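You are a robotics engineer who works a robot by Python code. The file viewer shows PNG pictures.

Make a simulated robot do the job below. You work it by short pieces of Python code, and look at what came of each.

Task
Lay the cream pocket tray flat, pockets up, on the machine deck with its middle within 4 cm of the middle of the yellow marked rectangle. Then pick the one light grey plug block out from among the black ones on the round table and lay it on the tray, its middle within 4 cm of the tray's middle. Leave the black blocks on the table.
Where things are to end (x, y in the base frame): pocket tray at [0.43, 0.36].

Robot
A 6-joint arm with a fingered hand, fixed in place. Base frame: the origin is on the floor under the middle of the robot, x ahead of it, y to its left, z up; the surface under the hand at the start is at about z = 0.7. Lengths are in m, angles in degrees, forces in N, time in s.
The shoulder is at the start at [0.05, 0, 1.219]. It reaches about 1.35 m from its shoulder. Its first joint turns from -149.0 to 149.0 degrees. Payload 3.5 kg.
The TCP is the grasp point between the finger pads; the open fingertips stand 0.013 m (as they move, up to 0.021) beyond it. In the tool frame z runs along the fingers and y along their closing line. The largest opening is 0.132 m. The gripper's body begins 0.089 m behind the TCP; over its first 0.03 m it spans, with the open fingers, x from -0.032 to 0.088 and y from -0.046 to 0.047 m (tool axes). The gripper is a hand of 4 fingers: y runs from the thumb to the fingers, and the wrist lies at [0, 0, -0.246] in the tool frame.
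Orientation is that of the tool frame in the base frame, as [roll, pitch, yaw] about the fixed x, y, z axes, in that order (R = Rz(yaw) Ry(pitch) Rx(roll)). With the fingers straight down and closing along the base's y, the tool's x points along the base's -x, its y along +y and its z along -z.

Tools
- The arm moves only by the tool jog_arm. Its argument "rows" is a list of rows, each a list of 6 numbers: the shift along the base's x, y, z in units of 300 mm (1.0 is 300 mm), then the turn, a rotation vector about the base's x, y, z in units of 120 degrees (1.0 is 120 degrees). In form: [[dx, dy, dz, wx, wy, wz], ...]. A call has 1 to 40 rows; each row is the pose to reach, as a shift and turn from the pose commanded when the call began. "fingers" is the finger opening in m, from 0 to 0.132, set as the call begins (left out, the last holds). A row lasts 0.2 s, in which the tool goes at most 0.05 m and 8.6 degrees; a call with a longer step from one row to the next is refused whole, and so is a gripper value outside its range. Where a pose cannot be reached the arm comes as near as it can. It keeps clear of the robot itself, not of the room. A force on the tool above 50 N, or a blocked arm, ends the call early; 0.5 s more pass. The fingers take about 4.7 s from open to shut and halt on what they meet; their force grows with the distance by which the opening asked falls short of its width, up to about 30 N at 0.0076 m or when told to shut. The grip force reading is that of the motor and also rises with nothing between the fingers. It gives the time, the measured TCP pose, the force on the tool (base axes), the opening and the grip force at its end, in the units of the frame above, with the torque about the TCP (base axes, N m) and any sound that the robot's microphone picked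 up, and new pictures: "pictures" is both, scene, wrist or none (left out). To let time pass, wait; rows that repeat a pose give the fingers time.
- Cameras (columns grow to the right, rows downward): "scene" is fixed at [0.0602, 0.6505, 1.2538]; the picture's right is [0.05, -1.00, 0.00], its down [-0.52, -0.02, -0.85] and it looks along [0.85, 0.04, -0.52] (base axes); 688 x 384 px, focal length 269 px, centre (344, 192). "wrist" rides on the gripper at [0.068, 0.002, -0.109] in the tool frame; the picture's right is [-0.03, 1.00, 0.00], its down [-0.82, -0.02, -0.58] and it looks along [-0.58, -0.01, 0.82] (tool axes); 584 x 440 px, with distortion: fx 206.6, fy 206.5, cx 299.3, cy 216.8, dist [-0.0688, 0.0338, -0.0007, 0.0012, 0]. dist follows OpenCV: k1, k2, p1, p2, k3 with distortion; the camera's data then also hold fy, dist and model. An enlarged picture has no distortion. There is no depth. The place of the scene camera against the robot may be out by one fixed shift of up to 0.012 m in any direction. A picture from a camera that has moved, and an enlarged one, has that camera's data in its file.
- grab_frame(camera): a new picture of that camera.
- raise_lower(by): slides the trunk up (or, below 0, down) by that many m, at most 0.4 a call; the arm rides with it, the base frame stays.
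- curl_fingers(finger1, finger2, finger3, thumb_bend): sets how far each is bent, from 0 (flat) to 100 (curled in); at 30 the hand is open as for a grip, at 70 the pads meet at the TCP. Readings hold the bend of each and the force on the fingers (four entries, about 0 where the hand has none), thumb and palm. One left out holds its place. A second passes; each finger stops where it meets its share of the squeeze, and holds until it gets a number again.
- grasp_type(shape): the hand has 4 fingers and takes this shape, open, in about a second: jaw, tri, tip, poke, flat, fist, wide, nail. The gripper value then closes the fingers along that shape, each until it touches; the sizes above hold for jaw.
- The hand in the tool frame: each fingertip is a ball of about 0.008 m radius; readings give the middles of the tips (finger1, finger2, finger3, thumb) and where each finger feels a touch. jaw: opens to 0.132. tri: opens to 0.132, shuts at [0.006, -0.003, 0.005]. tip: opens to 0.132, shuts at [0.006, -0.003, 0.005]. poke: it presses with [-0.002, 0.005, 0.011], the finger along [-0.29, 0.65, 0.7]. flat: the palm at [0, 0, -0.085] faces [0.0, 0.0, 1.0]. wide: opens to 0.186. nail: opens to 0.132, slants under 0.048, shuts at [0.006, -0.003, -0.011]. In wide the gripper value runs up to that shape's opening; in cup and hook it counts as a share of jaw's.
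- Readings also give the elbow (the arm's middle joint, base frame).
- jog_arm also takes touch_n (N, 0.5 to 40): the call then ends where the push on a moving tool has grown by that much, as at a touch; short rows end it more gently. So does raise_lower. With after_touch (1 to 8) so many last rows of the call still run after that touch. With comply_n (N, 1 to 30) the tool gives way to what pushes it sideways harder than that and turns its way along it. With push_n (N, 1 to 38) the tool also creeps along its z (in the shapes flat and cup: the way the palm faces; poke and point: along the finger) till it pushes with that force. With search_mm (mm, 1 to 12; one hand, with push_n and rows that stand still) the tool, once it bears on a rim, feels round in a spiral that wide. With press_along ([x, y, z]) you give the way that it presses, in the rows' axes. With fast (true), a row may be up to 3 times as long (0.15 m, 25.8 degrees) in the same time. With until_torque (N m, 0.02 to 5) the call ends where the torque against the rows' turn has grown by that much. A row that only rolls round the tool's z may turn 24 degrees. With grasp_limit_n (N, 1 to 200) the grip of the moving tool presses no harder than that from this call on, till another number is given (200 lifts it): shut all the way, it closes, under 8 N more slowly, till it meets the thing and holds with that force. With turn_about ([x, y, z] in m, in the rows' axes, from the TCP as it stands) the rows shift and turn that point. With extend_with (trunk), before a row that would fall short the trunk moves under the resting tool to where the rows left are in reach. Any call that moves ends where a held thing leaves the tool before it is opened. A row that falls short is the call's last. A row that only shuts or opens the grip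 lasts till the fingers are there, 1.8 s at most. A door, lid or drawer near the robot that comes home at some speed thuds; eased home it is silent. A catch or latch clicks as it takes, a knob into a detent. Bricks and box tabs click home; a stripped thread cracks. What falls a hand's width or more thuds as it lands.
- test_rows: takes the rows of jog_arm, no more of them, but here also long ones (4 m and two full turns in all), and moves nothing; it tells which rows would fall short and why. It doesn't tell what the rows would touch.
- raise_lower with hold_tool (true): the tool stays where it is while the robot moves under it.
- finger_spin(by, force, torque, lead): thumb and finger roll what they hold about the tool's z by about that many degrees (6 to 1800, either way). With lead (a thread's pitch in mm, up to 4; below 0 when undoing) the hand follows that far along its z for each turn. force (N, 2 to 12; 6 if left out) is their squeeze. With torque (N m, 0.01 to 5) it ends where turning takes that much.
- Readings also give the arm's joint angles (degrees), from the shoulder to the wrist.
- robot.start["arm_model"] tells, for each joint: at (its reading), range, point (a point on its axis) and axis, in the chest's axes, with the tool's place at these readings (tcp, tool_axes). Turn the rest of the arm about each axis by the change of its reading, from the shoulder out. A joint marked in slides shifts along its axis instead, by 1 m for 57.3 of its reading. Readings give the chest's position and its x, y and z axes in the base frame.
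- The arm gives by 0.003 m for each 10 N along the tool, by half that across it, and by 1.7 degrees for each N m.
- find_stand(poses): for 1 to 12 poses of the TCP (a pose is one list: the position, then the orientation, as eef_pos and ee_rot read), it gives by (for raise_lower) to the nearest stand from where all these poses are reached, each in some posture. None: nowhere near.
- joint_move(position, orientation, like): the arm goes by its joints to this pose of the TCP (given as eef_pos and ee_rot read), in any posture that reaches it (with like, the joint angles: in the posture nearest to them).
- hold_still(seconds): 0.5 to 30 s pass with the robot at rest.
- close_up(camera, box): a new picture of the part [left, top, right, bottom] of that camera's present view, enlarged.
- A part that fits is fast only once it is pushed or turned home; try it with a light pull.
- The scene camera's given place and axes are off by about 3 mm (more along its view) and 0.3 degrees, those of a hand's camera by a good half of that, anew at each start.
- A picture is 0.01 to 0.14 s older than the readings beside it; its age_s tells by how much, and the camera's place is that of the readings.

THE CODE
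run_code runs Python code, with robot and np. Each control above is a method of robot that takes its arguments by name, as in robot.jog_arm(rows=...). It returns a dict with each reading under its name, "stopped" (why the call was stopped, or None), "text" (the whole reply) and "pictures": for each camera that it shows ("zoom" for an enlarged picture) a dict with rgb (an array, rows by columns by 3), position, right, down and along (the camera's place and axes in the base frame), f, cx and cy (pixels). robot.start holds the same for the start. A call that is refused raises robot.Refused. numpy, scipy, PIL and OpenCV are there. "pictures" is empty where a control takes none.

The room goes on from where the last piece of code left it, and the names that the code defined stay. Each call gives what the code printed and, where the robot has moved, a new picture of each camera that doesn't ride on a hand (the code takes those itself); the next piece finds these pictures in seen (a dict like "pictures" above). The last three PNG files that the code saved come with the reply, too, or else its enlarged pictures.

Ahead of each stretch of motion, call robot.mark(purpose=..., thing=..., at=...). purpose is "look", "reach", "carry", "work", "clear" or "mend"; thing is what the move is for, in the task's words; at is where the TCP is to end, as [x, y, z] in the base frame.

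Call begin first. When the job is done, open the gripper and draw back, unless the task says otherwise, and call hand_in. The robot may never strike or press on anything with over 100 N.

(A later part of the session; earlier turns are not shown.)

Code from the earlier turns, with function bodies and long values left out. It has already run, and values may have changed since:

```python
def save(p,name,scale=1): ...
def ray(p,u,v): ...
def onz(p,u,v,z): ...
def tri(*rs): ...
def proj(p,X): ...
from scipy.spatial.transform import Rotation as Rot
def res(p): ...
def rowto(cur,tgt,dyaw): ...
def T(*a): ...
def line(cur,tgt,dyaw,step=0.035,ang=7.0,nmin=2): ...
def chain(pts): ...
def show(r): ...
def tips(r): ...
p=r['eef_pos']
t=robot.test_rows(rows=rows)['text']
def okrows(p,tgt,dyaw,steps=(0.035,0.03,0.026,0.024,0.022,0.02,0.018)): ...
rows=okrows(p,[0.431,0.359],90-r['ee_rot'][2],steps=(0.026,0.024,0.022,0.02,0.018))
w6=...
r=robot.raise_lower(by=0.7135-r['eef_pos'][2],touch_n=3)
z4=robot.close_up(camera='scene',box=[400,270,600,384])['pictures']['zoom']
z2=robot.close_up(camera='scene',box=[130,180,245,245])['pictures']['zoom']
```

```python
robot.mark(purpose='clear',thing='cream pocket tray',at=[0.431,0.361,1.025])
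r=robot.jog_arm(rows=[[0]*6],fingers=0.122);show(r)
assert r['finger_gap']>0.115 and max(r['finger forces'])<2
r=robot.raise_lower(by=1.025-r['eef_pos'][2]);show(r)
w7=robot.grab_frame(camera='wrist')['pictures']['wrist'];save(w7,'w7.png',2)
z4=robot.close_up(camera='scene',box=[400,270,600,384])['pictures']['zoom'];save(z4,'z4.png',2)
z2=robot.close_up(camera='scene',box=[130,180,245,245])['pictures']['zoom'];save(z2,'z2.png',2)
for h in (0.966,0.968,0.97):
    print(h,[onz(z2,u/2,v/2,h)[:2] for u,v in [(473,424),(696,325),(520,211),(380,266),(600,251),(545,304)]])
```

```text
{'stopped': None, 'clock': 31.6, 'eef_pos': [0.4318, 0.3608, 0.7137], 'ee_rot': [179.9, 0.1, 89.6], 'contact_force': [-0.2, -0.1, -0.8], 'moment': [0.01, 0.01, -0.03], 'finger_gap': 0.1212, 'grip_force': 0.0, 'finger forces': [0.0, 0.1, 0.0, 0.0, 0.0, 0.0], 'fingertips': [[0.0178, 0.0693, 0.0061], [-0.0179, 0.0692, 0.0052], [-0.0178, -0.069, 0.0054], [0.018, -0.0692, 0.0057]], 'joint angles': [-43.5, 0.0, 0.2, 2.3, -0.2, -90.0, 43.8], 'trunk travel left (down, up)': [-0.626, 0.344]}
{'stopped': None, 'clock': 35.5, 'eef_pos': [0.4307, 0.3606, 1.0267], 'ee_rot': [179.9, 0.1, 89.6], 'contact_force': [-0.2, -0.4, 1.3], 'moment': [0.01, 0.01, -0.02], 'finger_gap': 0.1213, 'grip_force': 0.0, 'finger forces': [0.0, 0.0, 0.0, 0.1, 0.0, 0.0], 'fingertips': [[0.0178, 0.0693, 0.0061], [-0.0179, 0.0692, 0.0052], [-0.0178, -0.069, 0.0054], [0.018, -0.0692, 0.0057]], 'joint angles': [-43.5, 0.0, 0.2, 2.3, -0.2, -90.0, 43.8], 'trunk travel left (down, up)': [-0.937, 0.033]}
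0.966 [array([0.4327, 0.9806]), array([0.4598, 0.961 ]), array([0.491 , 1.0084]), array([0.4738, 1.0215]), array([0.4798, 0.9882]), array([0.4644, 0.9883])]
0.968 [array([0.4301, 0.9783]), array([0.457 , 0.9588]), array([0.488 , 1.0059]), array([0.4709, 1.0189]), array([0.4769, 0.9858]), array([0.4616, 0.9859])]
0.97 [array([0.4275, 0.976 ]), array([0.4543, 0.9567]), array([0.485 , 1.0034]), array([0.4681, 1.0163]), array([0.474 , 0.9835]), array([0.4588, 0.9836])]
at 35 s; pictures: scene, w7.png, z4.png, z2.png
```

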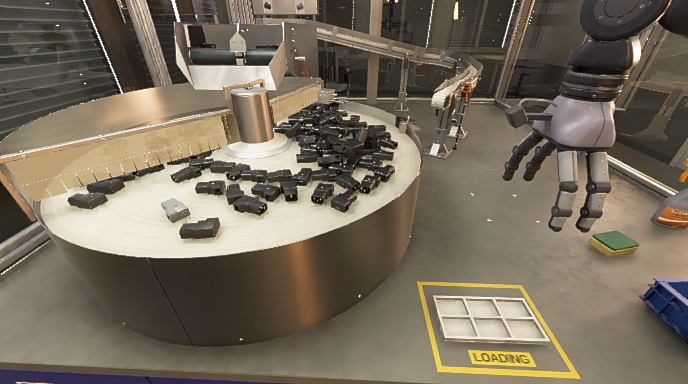

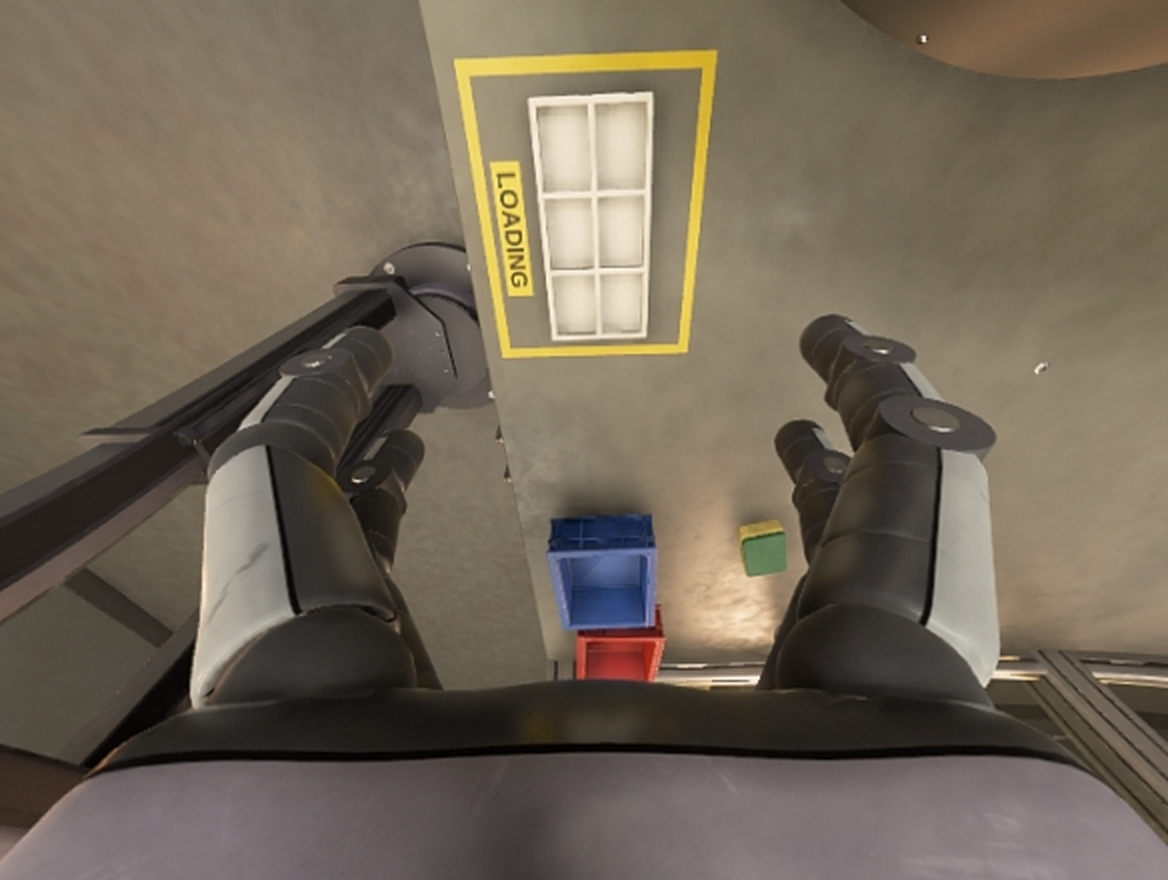

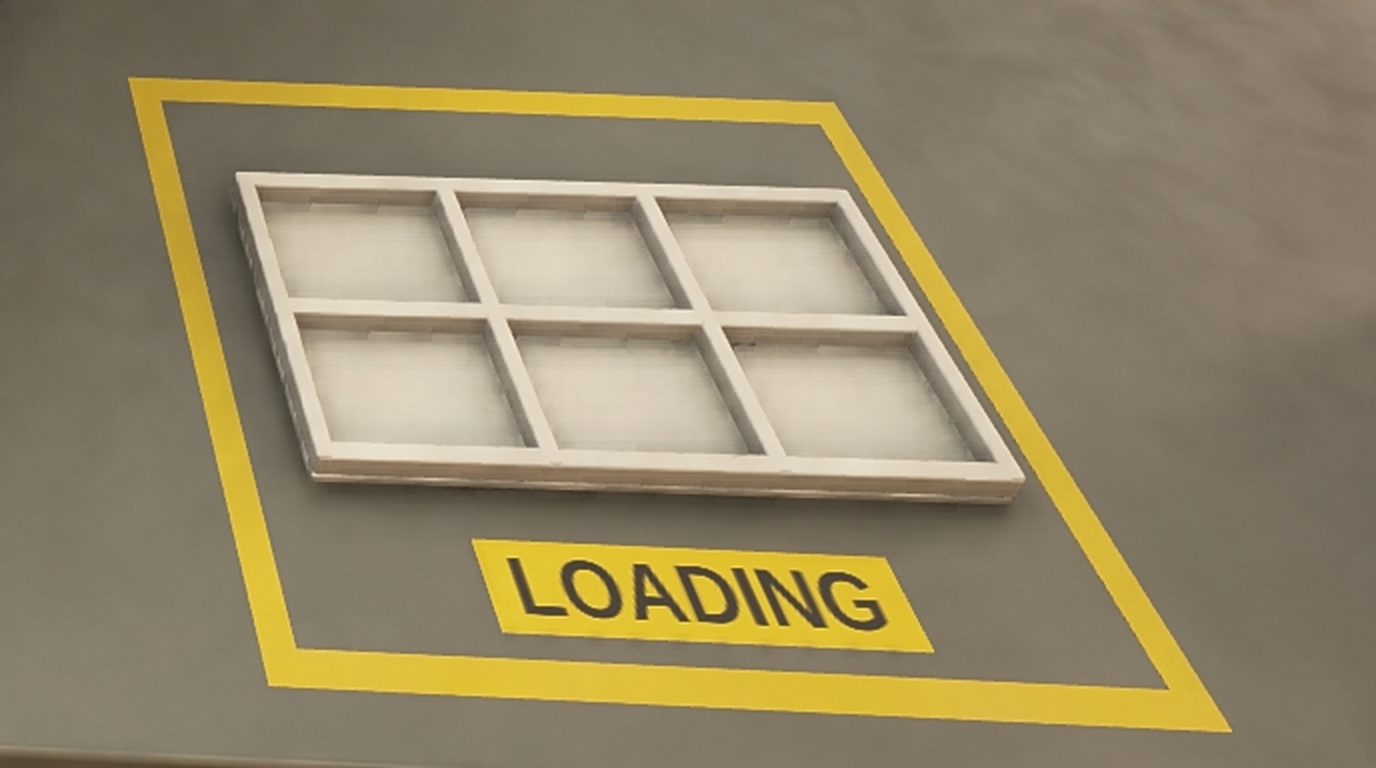

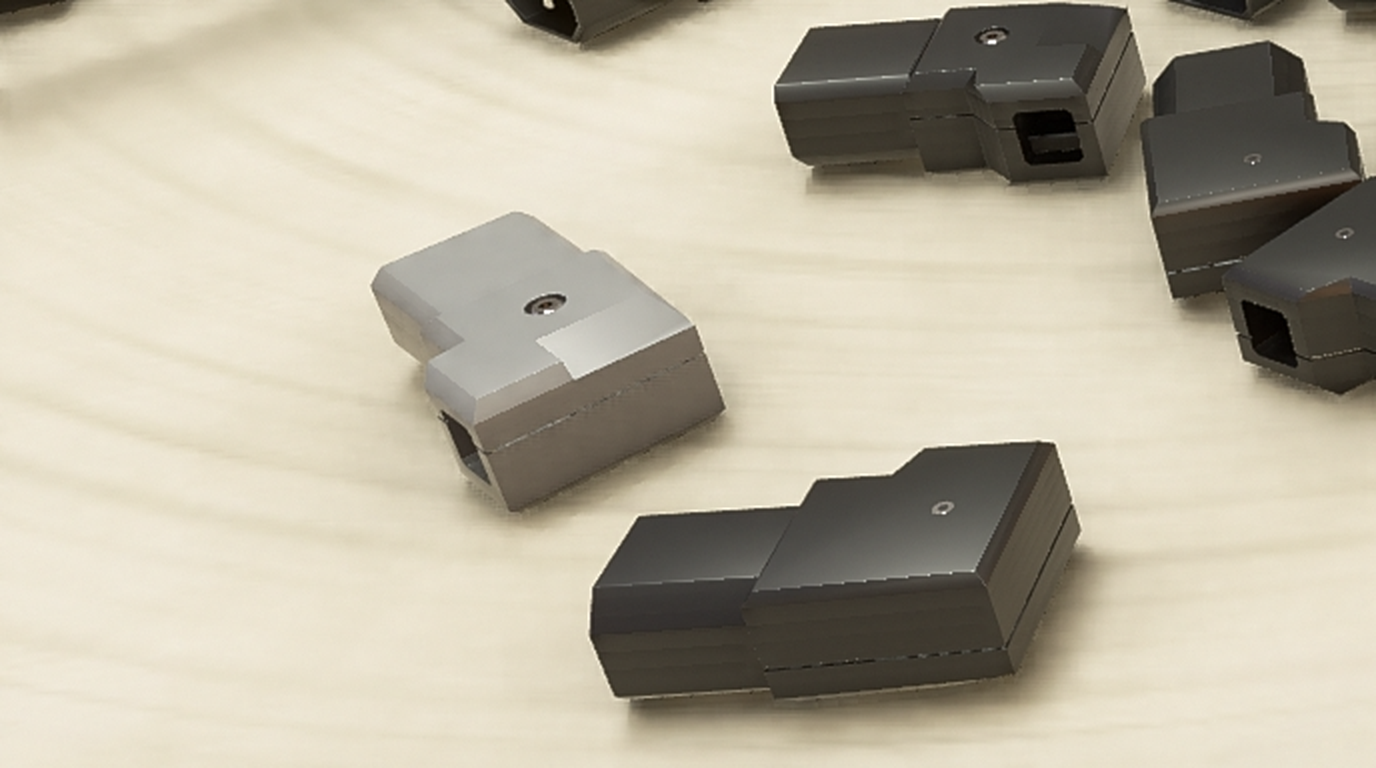

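```python
zt=robot.close_up(camera='wrist',box=[210,30,390,180])['pictures']['zoom']
robot.mark(purpose='reach',thing='light grey plug block',at=[0.463,0.996,0.965])
p=r['eef_pos']
rows=okrows(p,[0.463,0.996],54.5-r['ee_rot'][2])
if rows:
    r=robot.jog_arm(rows=rows,fingers=0.066,pictures='wrist');show(r)
    w8=r['pictures']['wrist'];save(w8,'w8.png',2)
    u,v=proj(w8,[0.463,0.996,0.96])
    zb=robot.close_up(camera='wrist',box=[int(u-70),int(v-53),int(u+70),int(v+53)])['pictures']['zoom'];save(zb,'zb.png',2)
    z2=robot.close_up(camera='scene',box=[130,180,245,245])['pictures']['zoom'];save(z2,'z2.png',2)
```

```text
0.035 21 would fall short: row 16, 17, 18, 19 (row 16: the arm can't take that pose from this postu
0.03 24 would fall short: row 16, 17, 18 (row 16: the arm can't take that pose from this posture; 
0.026 27 would fall short: row 16, 25, 26 (row 16: the arm can't take that pose from this posture; 
0.024 29 would fall short: row 16, 25, 26 (row 16: the arm can't take that pose from this posture; 
0.022 31 would fall short: row 16 (row 16: the arm can't take that pose from this posture; short by
0.02 34 every row is in reach
{'stopped': None, 'clock': 42.7, 'eef_pos': [0.4626, 0.9959, 1.0258], 'ee_rot': [179.7, 0.3, 54.9], 'contact_force': [0.1, 0.2, -0.8], 'moment': [-0.01, 0.02, -0.02], 'finger_gap': 0.0658, 'grip_force': 0.0, 'finger forces': [0.0, 0.0, 0.1, 0.0, 0.0, 0.1], 'fingertips': [[0.018, 0.0398, 0.0053], [-0.0176, 0.0414, 0.0049], [-0.0181, -0.0409, 0.0055], [0.0173, -0.0413, 0.0042]], 'joint angles': [-67.5, 0.0, 16.3, 18.0, -0.2, -90.3, 102.7], 'trunk travel left (down, up)': [-0.937, 0.033]}
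at 43 s; pictures: scene, w8.png, zb.png, z2.png
```

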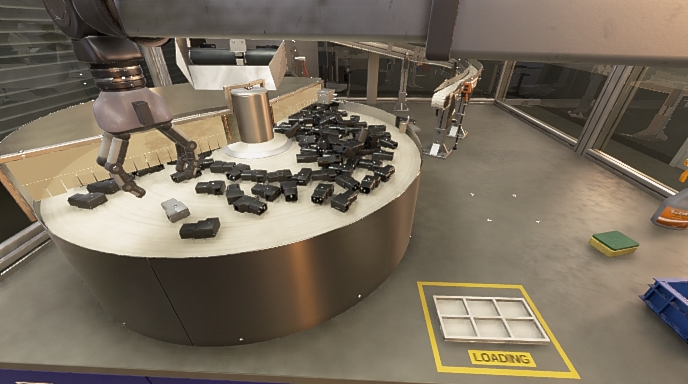

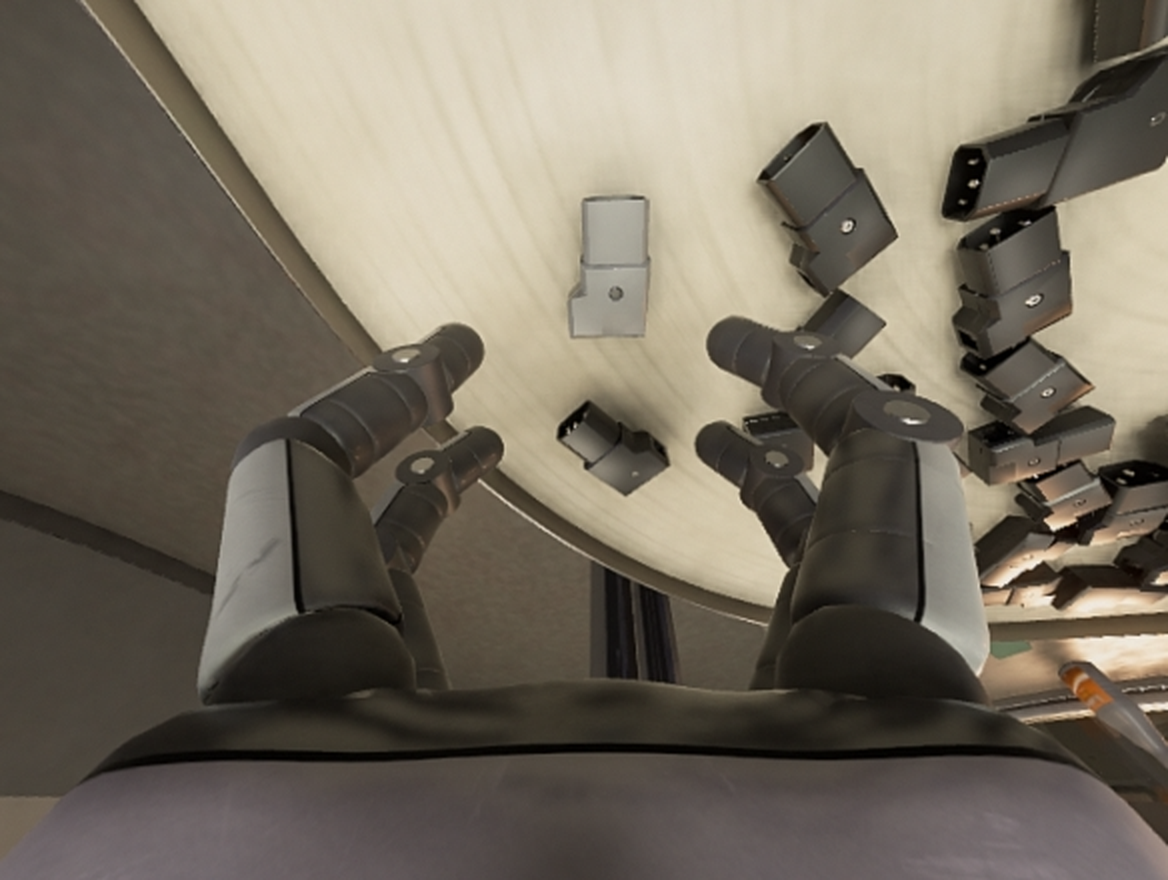

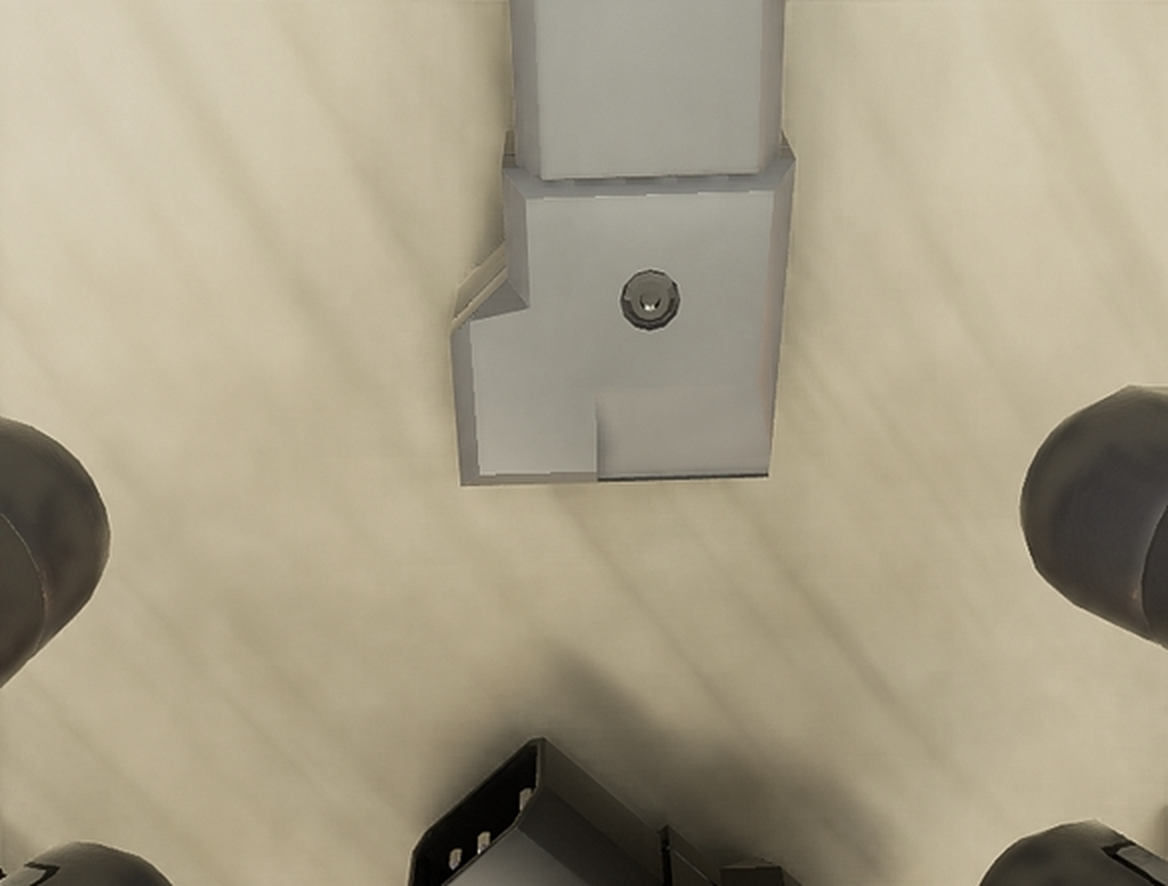

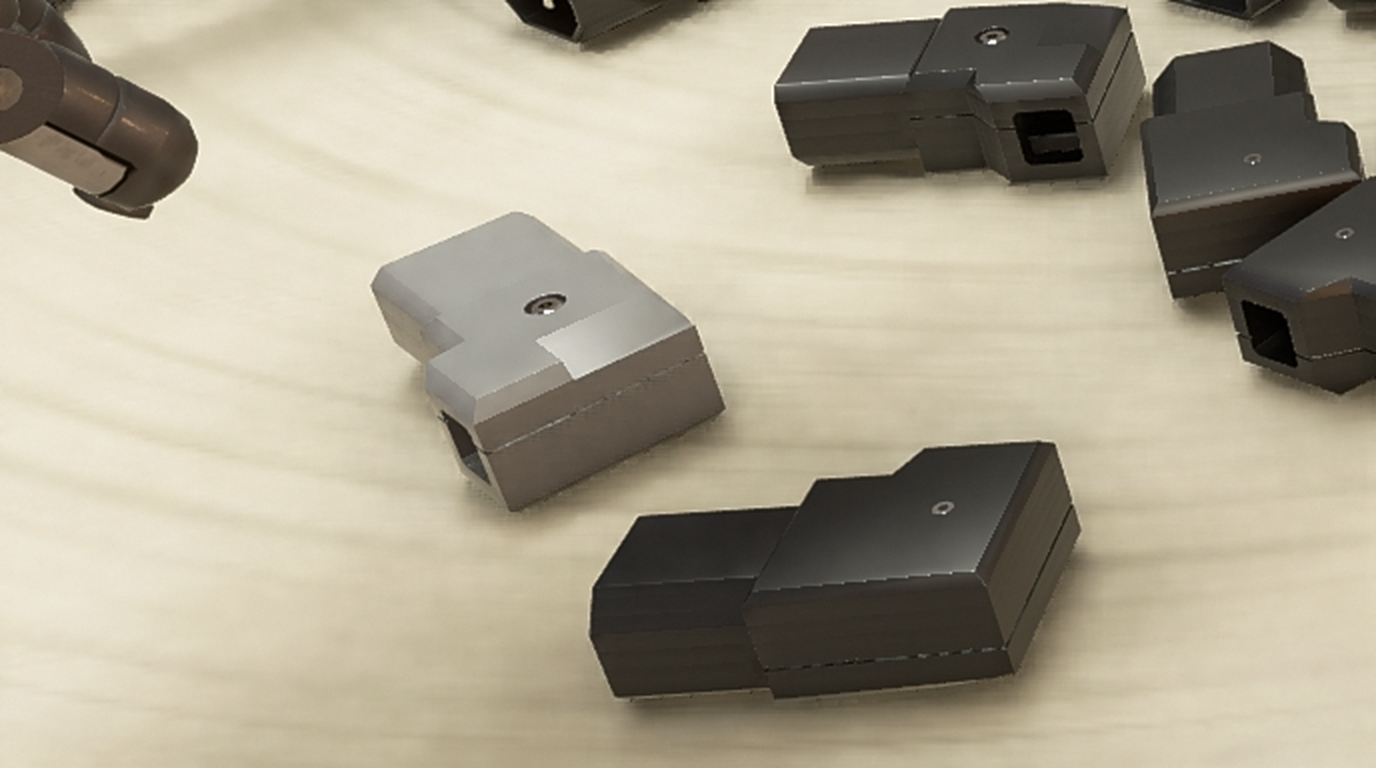

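```python
def tool(r,X):
    R=Rot.from_euler('xyz',r['ee_rot'],degrees=True).as_matrix()
    return (np.array(X)-np.array(r['eef_pos']))@R
pts={}
for k,a,b in [('screw',(650,299),(545,304)),('hl',(461,486),(473,424)),('hr',(768,477),(696,325)),('step',(795,160),(600,251)),('notch',(597,401),(537,339))]:
    x,e=tri(ray(zb,a[0]/2,a[1]/2),ray(z2,b[0]/2,b[1]/2));pts[k]=x;print(k,x,np.round(e,4),tool(r,x))
for k,b in [('hl',(509,513)),('hr',(725,408))]:
    print('foot',tri((pts[k],np.array([0,0,1.])),ray(z2,b[0]/2,b[1]/2)))
print('black screw',tri(ray(w8,848/2,226/2),ray(z2,991/2,36/2)),tri(ray(w8,634/2,473/2),ray(z2,943/2,508/2)))
for t in tips(r): print(t,proj(z2,t)*2,proj(w8,t)*2)
zc=robot.close_up(camera='wrist',box=[245,85,365,180])['pictures']['zoom'];save(zc,'zc.png',2)
save(zt,'zt.png',2)
```

```text
screw [0.4785 1.0026 0.9549] [0.002 0.002] [0.015  0.0088 0.0709]
hl [0.4487 0.9975 0.9525] [0.0021 0.0021] [-0.0063 -0.0127  0.0732]
hr [0.4773 0.9772 0.952 ] [0.0021 0.0021] [-0.0065  0.0224  0.074 ]
step [0.4979 1.0048 0.9525] [0.0016 0.0016] [0.028  0.0234 0.0732]
notch [0.4676 0.9972 0.9556] [0.002 0.002] [0.0043 0.003  0.0702]
foot (array([0.4493, 0.9968, 0.9349]), [0.0009495519429407958, 0.0009495519429408209])
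foot (array([0.4779, 0.9765, 0.9356]), [0.0009099581775933663, 0.0009099581775931787])
black screw (array([0.5702, 0.9695, 0.9543]), [0.0016204968195248377, 0.0016204968195249723]) (array([0.4276, 0.9111, 0.9545]), [0.0026831819262163555, 0.0026831819262163833])
[0.5055 0.9877 1.0206] [ 584.9248 -118.2001] [732.4401 347.3998]
[0.4864 0.9577 1.0212] [701.1702 -62.038 ] [721.1699 443.4439]
[0.4187 1.0046 1.0202] [111.8279 164.818 ] [486.5313 447.8546]
[0.4388 1.0338 1.0213] [ 9.5317 80.0326] [463.2806 357.2437]
at 43 s; pictures: zc.png, zt.png
```

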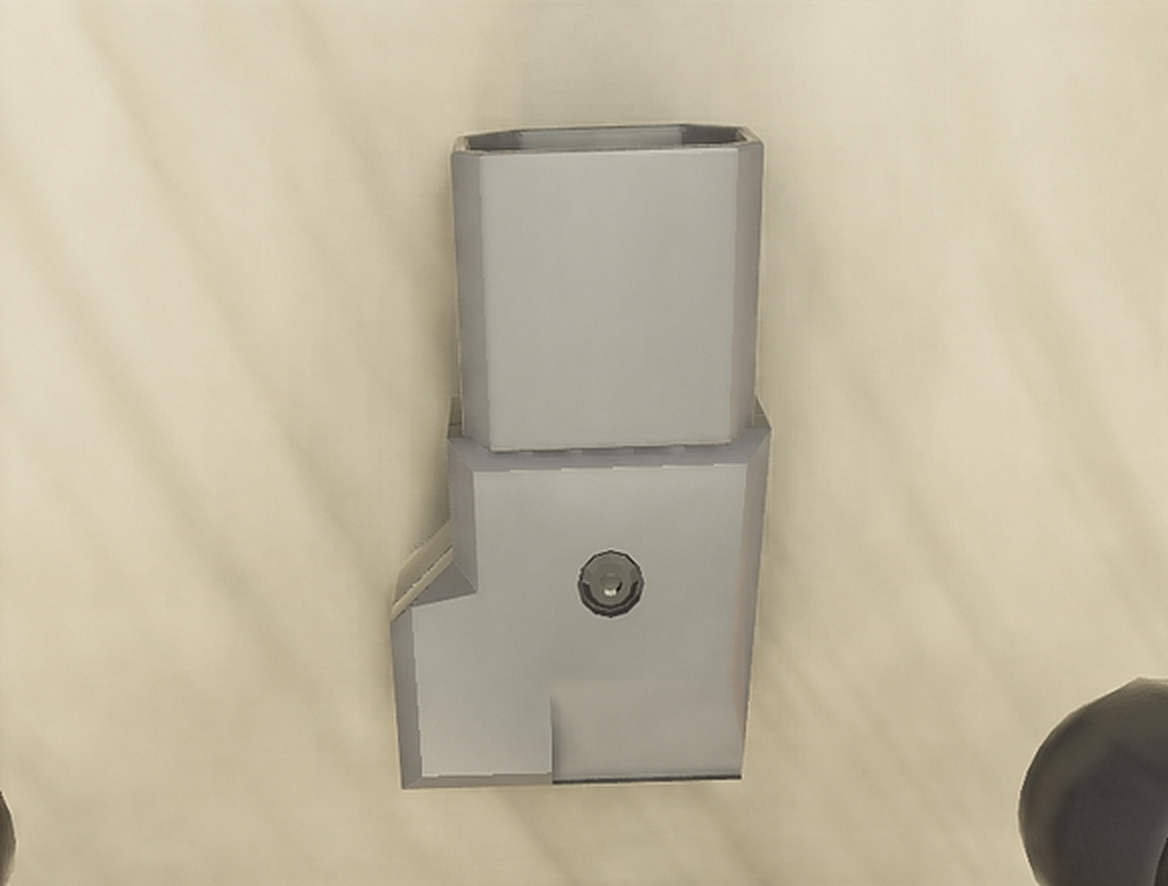

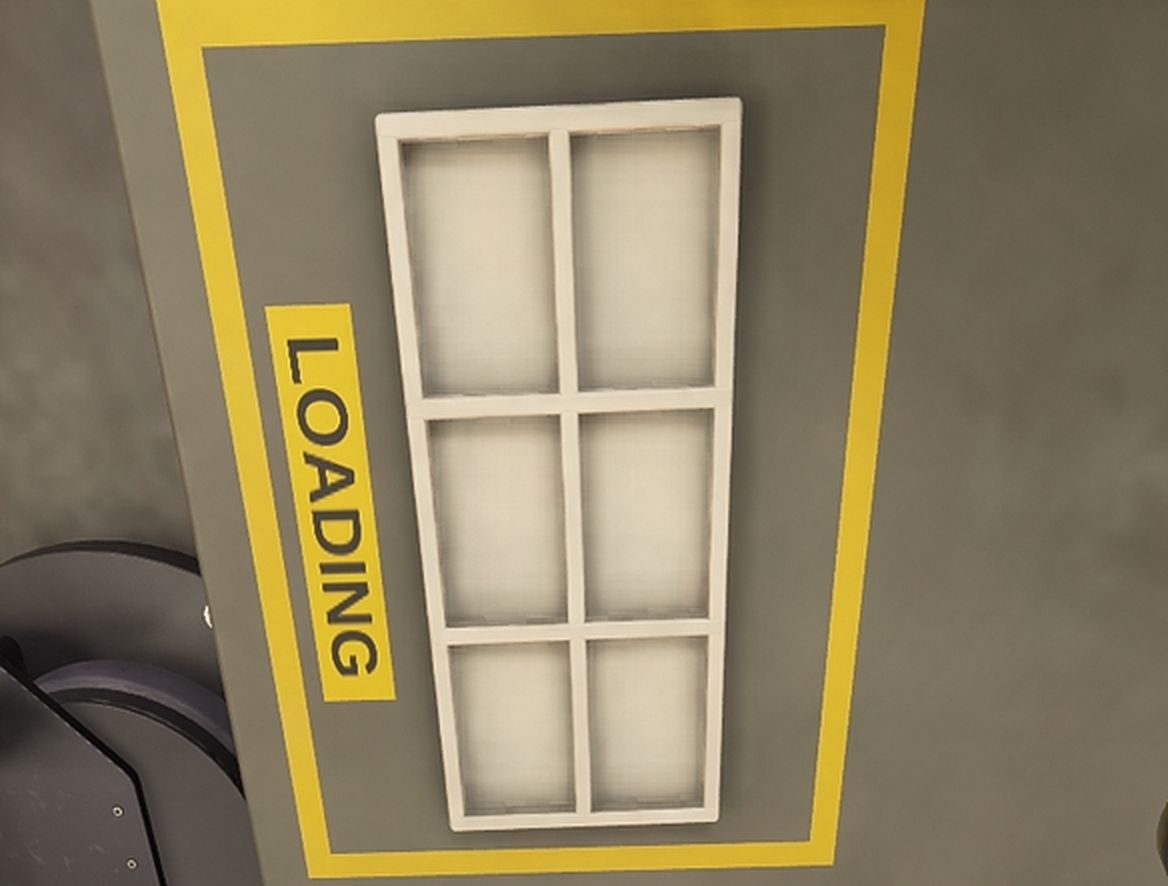

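```python
O={k:onz(zc,u/2,v/2,z) for k,(u,v,z) in dict(hl=(402,788,.9525),hr=(741,778,.9525),nl=(451,152,.951),nr=(764,143,.951),tl=(481,156,.954),tr=(737,148,.954),sl=(448,437,.9525),sr=(772,429,.9525),pl=(391,620,.9525)).items()}
for k,v in O.items(): print(k,v,tool(r,v))
for nm,cs in dict(near=[(426,420),(560,415),(568,623),(443,628)],far=[(579,413),(714,407),(709,619),(584,623)]).items():
    P=np.array([onz(zt,u/2,v/2,0.7175) for u,v in cs]);print(nm,P,P.mean(0))
P=np.array([onz(z4,u/2,v/2,0.7175) for u,v in [(453,191),(635,196),(695,311),(501,304)]]);print(P,P.mean(0))
print('pocket floor',tri((P[1],np.array([0,0,1.])),ray(z4,631/2,215/2)))
R=Rot.from_euler('xyz',r['ee_rot'],degrees=True).as_matrix()
G=np.array(r['eef_pos'])+R@np.array([0.0215,0.007,0.073]);print(G,np.hypot(G[0]-.05,G[1]))
rows=okrows(r['eef_pos'],G,0)
```

```text
hl [0.4473 0.9991 0.9525] [-0.0058 -0.0147  0.0733]
hr [0.4761 0.9791 0.9525] [-0.0056  0.0204  0.0734]
nl [0.4867 1.0413 0.951 ] [ 0.0514 -0.0068  0.0745]
nr [0.5088 1.0258 0.951 ] [0.0514 0.0202 0.0746]
tl [0.4888 1.0397 0.954 ] [ 0.0513 -0.0041  0.0715]
tr [0.5067 1.0272 0.954 ] [0.0514 0.0177 0.0716]
sl [0.4724 1.0234 0.9525] [ 0.0285 -0.0082  0.0731]
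sr [0.4969 1.006  0.9525] [0.0284 0.0219 0.0733]
pl [0.4574 1.0133 0.9525] [ 0.0116 -0.0147  0.0732]
near [[0.3829 0.3923 0.7175]
 [0.4248 0.3924 0.7175]
 [0.425  0.3306 0.7175]
 [0.3821 0.3302 0.7175]] [0.4037 0.3614 0.7175]
far [[0.4307 0.3928 0.7175]
 [0.4727 0.3931 0.7175]
 [0.4732 0.3304 0.7175]
 [0.4305 0.3304 0.7175]] [0.4518 0.3617 0.7175]
[[0.4755 0.3888 0.7175]
 [0.4764 0.327  0.7175]
 [0.4333 0.3259 0.7175]
 [0.4329 0.3876 0.7175]] [0.4545 0.3573 0.7175]
pocket floor (array([0.476 , 0.3266, 0.7083]), [0.0005903713985892623, 0.0005903713985894216])
[0.4808 1.0089 0.9527] 1.0970499710216888
0.035 3 every row is in reach
at 43 s; pictures: scene
```

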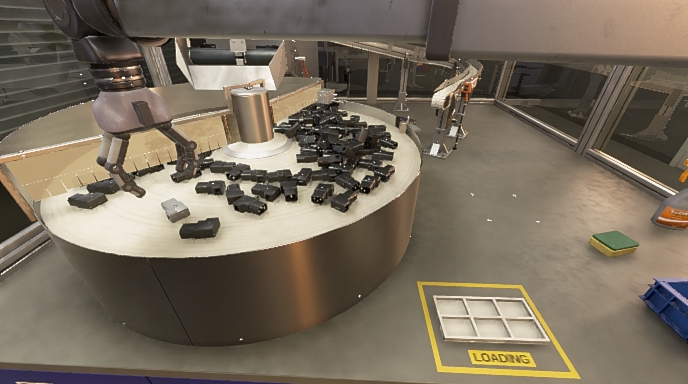

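```python
G=np.array(r['eef_pos'])+R@np.array([0.021,0.006,0.073])
robot.mark(purpose='reach',thing='light grey plug block',at=[float(G[0]),float(G[1]),0.953])
p=r['eef_pos']
r=robot.jog_arm(rows=line(p,[G[0],G[1],p[2]],0));show(r)
r=robot.raise_lower(by=0.975-r['eef_pos'][2]);show(r)
zd=robot.close_up(camera='wrist',box=[215,115,385,245])['pictures']['zoom'];save(zd,'zd.png',2)
z2b=robot.close_up(camera='scene',box=[120,170,235,235])['pictures']['zoom'];save(z2b,'z2.png',2)
for k,v in O.items(): print(k,proj(zd,v)*2)
```

```text
{'stopped': None, 'clock': 43.6, 'eef_pos': [0.4801, 1.0098, 1.0257], 'ee_rot': [179.7, 0.3, 54.9], 'contact_force': [-0.2, 1.1, -0.2], 'moment': [0.03, 0.01, -0.02], 'finger_gap': 0.0658, 'grip_force': 0.0, 'finger forces': [0.0, 0.0, 0.1, 0.0, 0.1, 0.1], 'fingertips': [[0.018, 0.0398, 0.0053], [-0.0176, 0.0414, 0.0049], [-0.0181, -0.0409, 0.0055], [0.0173, -0.0413, 0.0042]], 'joint angles': [-67.0, 0.0, 17.2, 18.2, -0.1, -90.3, 102.1], 'trunk travel left (down, up)': [-0.937, 0.033]}
{'stopped': None, 'clock': 44.8, 'eef_pos': [0.4792, 1.0097, 0.9749], 'ee_rot': [179.7, 0.2, 54.9], 'contact_force': [-0.4, -0.3, -0.6], 'moment': [-0.02, 0.0, -0.03], 'finger_gap': 0.0658, 'grip_force': 0.0, 'finger forces': [0.0, 0.0, 0.0, 0.1, 0.1, 0.0], 'fingertips': [[0.018, 0.0398, 0.0053], [-0.0176, 0.0414, 0.0049], [-0.0181, -0.0409, 0.0055], [0.0173, -0.0413, 0.0042]], 'joint angles': [-67.0, 0.0, 17.2, 18.2, -0.1, -90.3, 102.1], 'trunk travel left (down, up)': [-0.886, 0.084]}
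hl [418.7536 704.3881]
hr [710.6395 696.9353]
nl [446.7107 216.7501]
nr [725.3111 209.5499]
tl [472.1326 226.0935]
tr [700.6974 219.6975]
sl [450.1881 441.1374]
sr [734.5588 434.9236]
pl [404.9534 579.65  ]
at 45 s; pictures: scene, zd.png, z2.png
```

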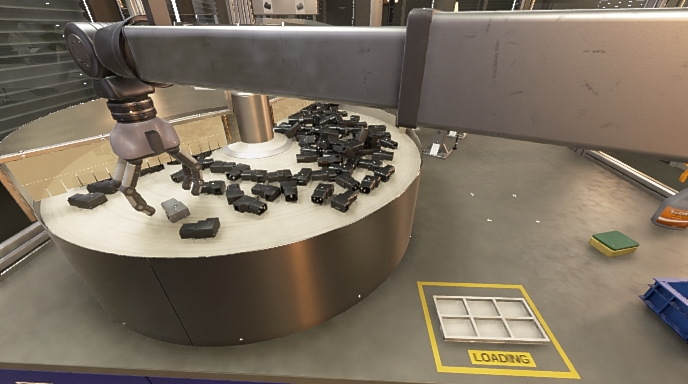

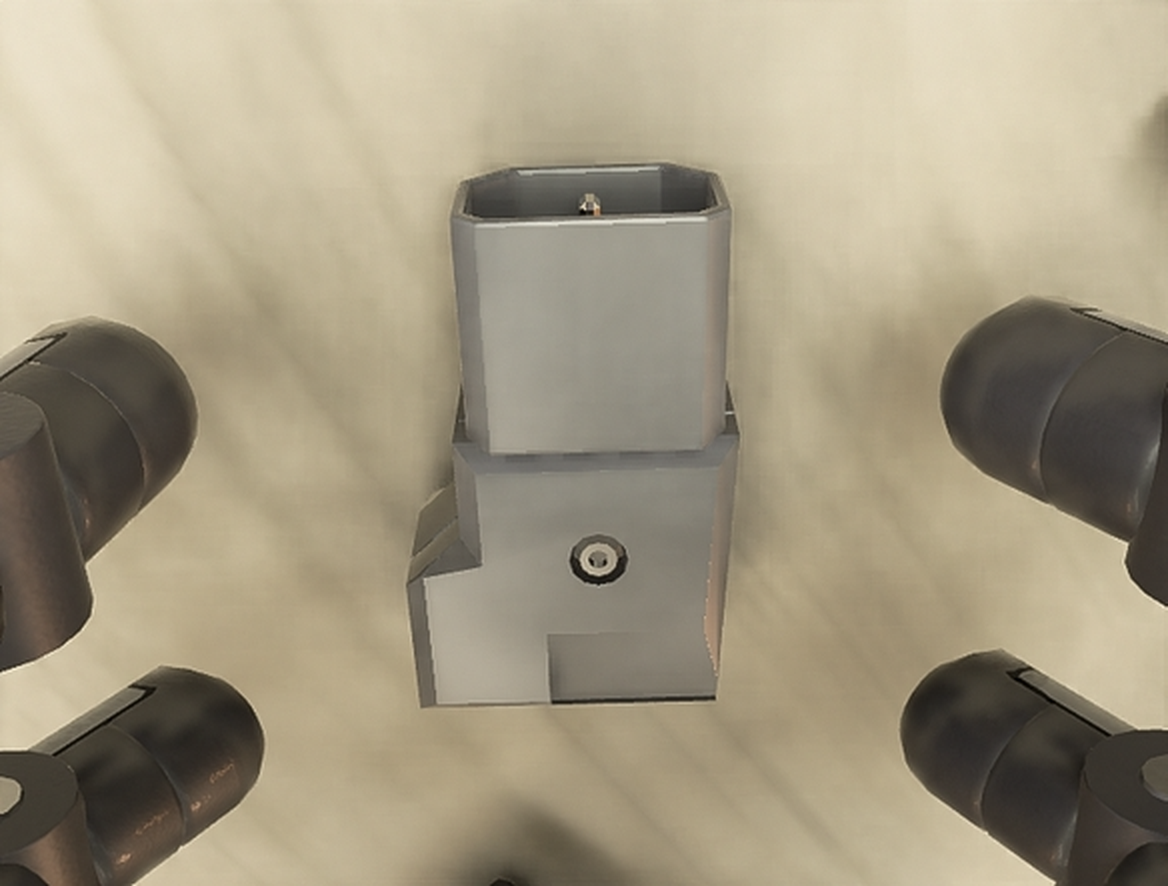

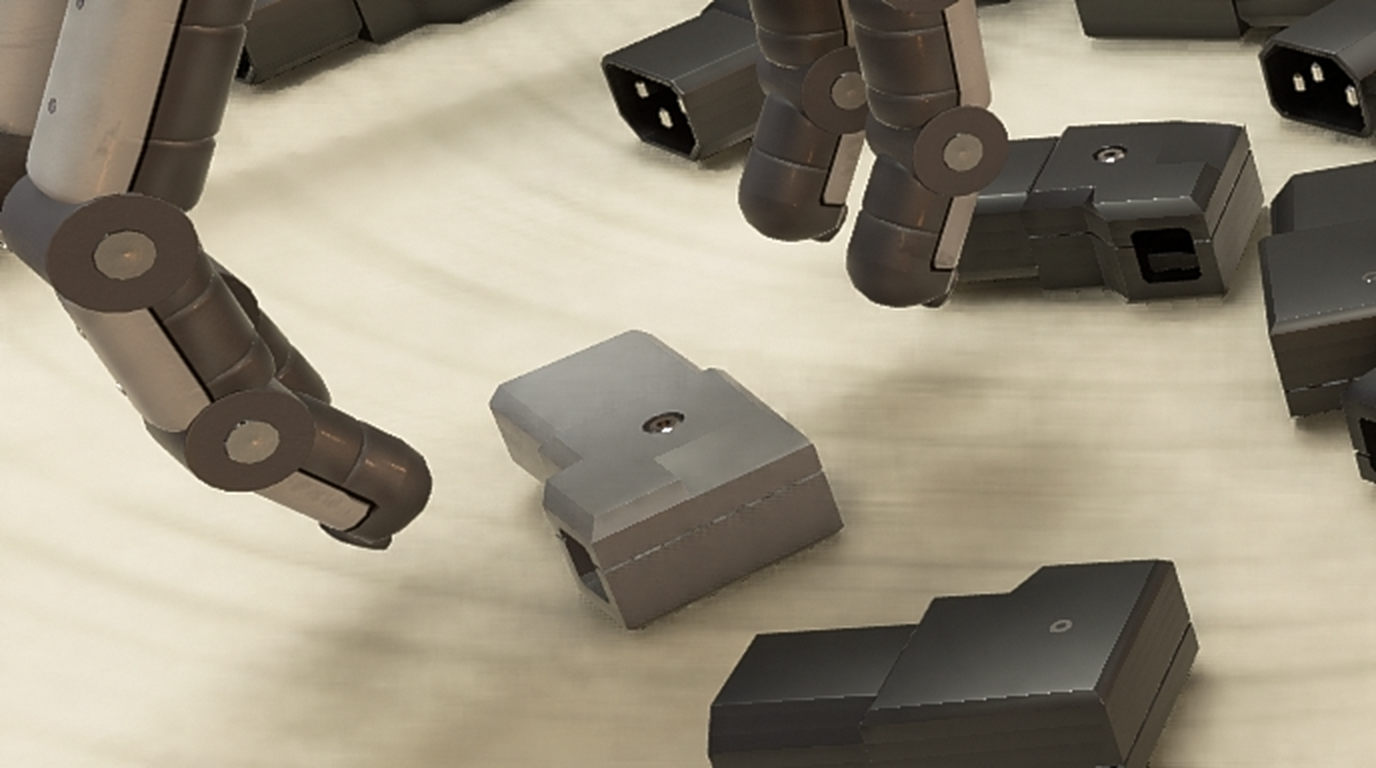

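```python
print(tri(ray(zd,475/2,224/2),ray(zc,481/2,156/2)),tri(ray(zd,420/2,707/2),ray(zc,402/2,788/2)))
r=robot.raise_lower(by=0.9532-r['eef_pos'][2],touch_n=4);show(r)
ze=robot.close_up(camera='wrist',box=[215,125,385,255])['pictures']['zoom'];save(ze,'ze.png',2)
if not r['stopped'] and max(r['finger forces'])<1:
    r=robot.jog_arm(rows=[[0]*6]*2,fingers=0.0,grasp_limit_n=8);show(r);print(r.get('touch'))
    zf=robot.close_up(camera='wrist',box=[215,125,385,255])['pictures']['zoom'];save(zf,'zf.png',2)
z2b=robot.close_up(camera='scene',box=[120,170,235,235])['pictures']['zoom'];save(z2b,'z2.png',2)
```

```text
(array([0.4888, 1.0396, 0.9526]), [0.00011252499842455914, 0.00011252499842444796]) (array([0.4477, 0.9993, 0.9536]), [0.00010573888398044037, 0.00010573888398046204])
{'stopped': None, 'clock': 46.8, 'eef_pos': [0.4794, 1.0103, 0.9527], 'ee_rot': [179.7, 0.2, 54.9], 'contact_force': [0.7, 0.2, 0.5], 'moment': [0.02, -0.01, -0.01], 'finger_gap': 0.0658, 'grip_force': 0.1, 'finger forces': [0.0, 0.0, 0.1, 0.1, 0.0, 0.0], 'fingertips': [[0.018, 0.0398, 0.0053], [-0.0176, 0.0414, 0.0049], [-0.0181, -0.0409, 0.0055], [0.0173, -0.0413, 0.0042]], 'joint angles': [-67.0, 0.0, 17.2, 18.2, -0.2, -90.3, 102.1], 'trunk travel left (down, up)': [-0.865, 0.105]}
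{'stopped': None, 'clock': 49.2, 'eef_pos': [0.4794, 1.0103, 0.9528], 'ee_rot': [179.7, 0.2, 54.9], 'contact_force': [-0.3, 0.6, 0.3], 'moment': [0.02, -0.01, 0.01], 'finger_gap': 0.025, 'grip_force': 7.9, 'finger forces': [7.9, 6.7, 7.7, 0.0, 6.9, 0.0], 'fingertips': [[0.0182, 0.0196, 0.0056], [-0.0179, 0.0222, 0.0057], [-0.0176, -0.0244, 0.0047], [0.0182, -0.0182, 0.0046]], 'joint angles': [-67.0, 0.0, 17.2, 18.2, -0.2, -90.3, 102.1], 'trunk travel left (down, up)': [-0.865, 0.105]}
[[0.0171, 0.0139, 0.0046], [-0.0175, 0.0172, 0.0053], [-0.0175, -0.0184, 0.0048], [0.0186, -0.0129, 0.0045]]
at 49 s; pictures: scene, ze.png, zf.png, z2.png
```

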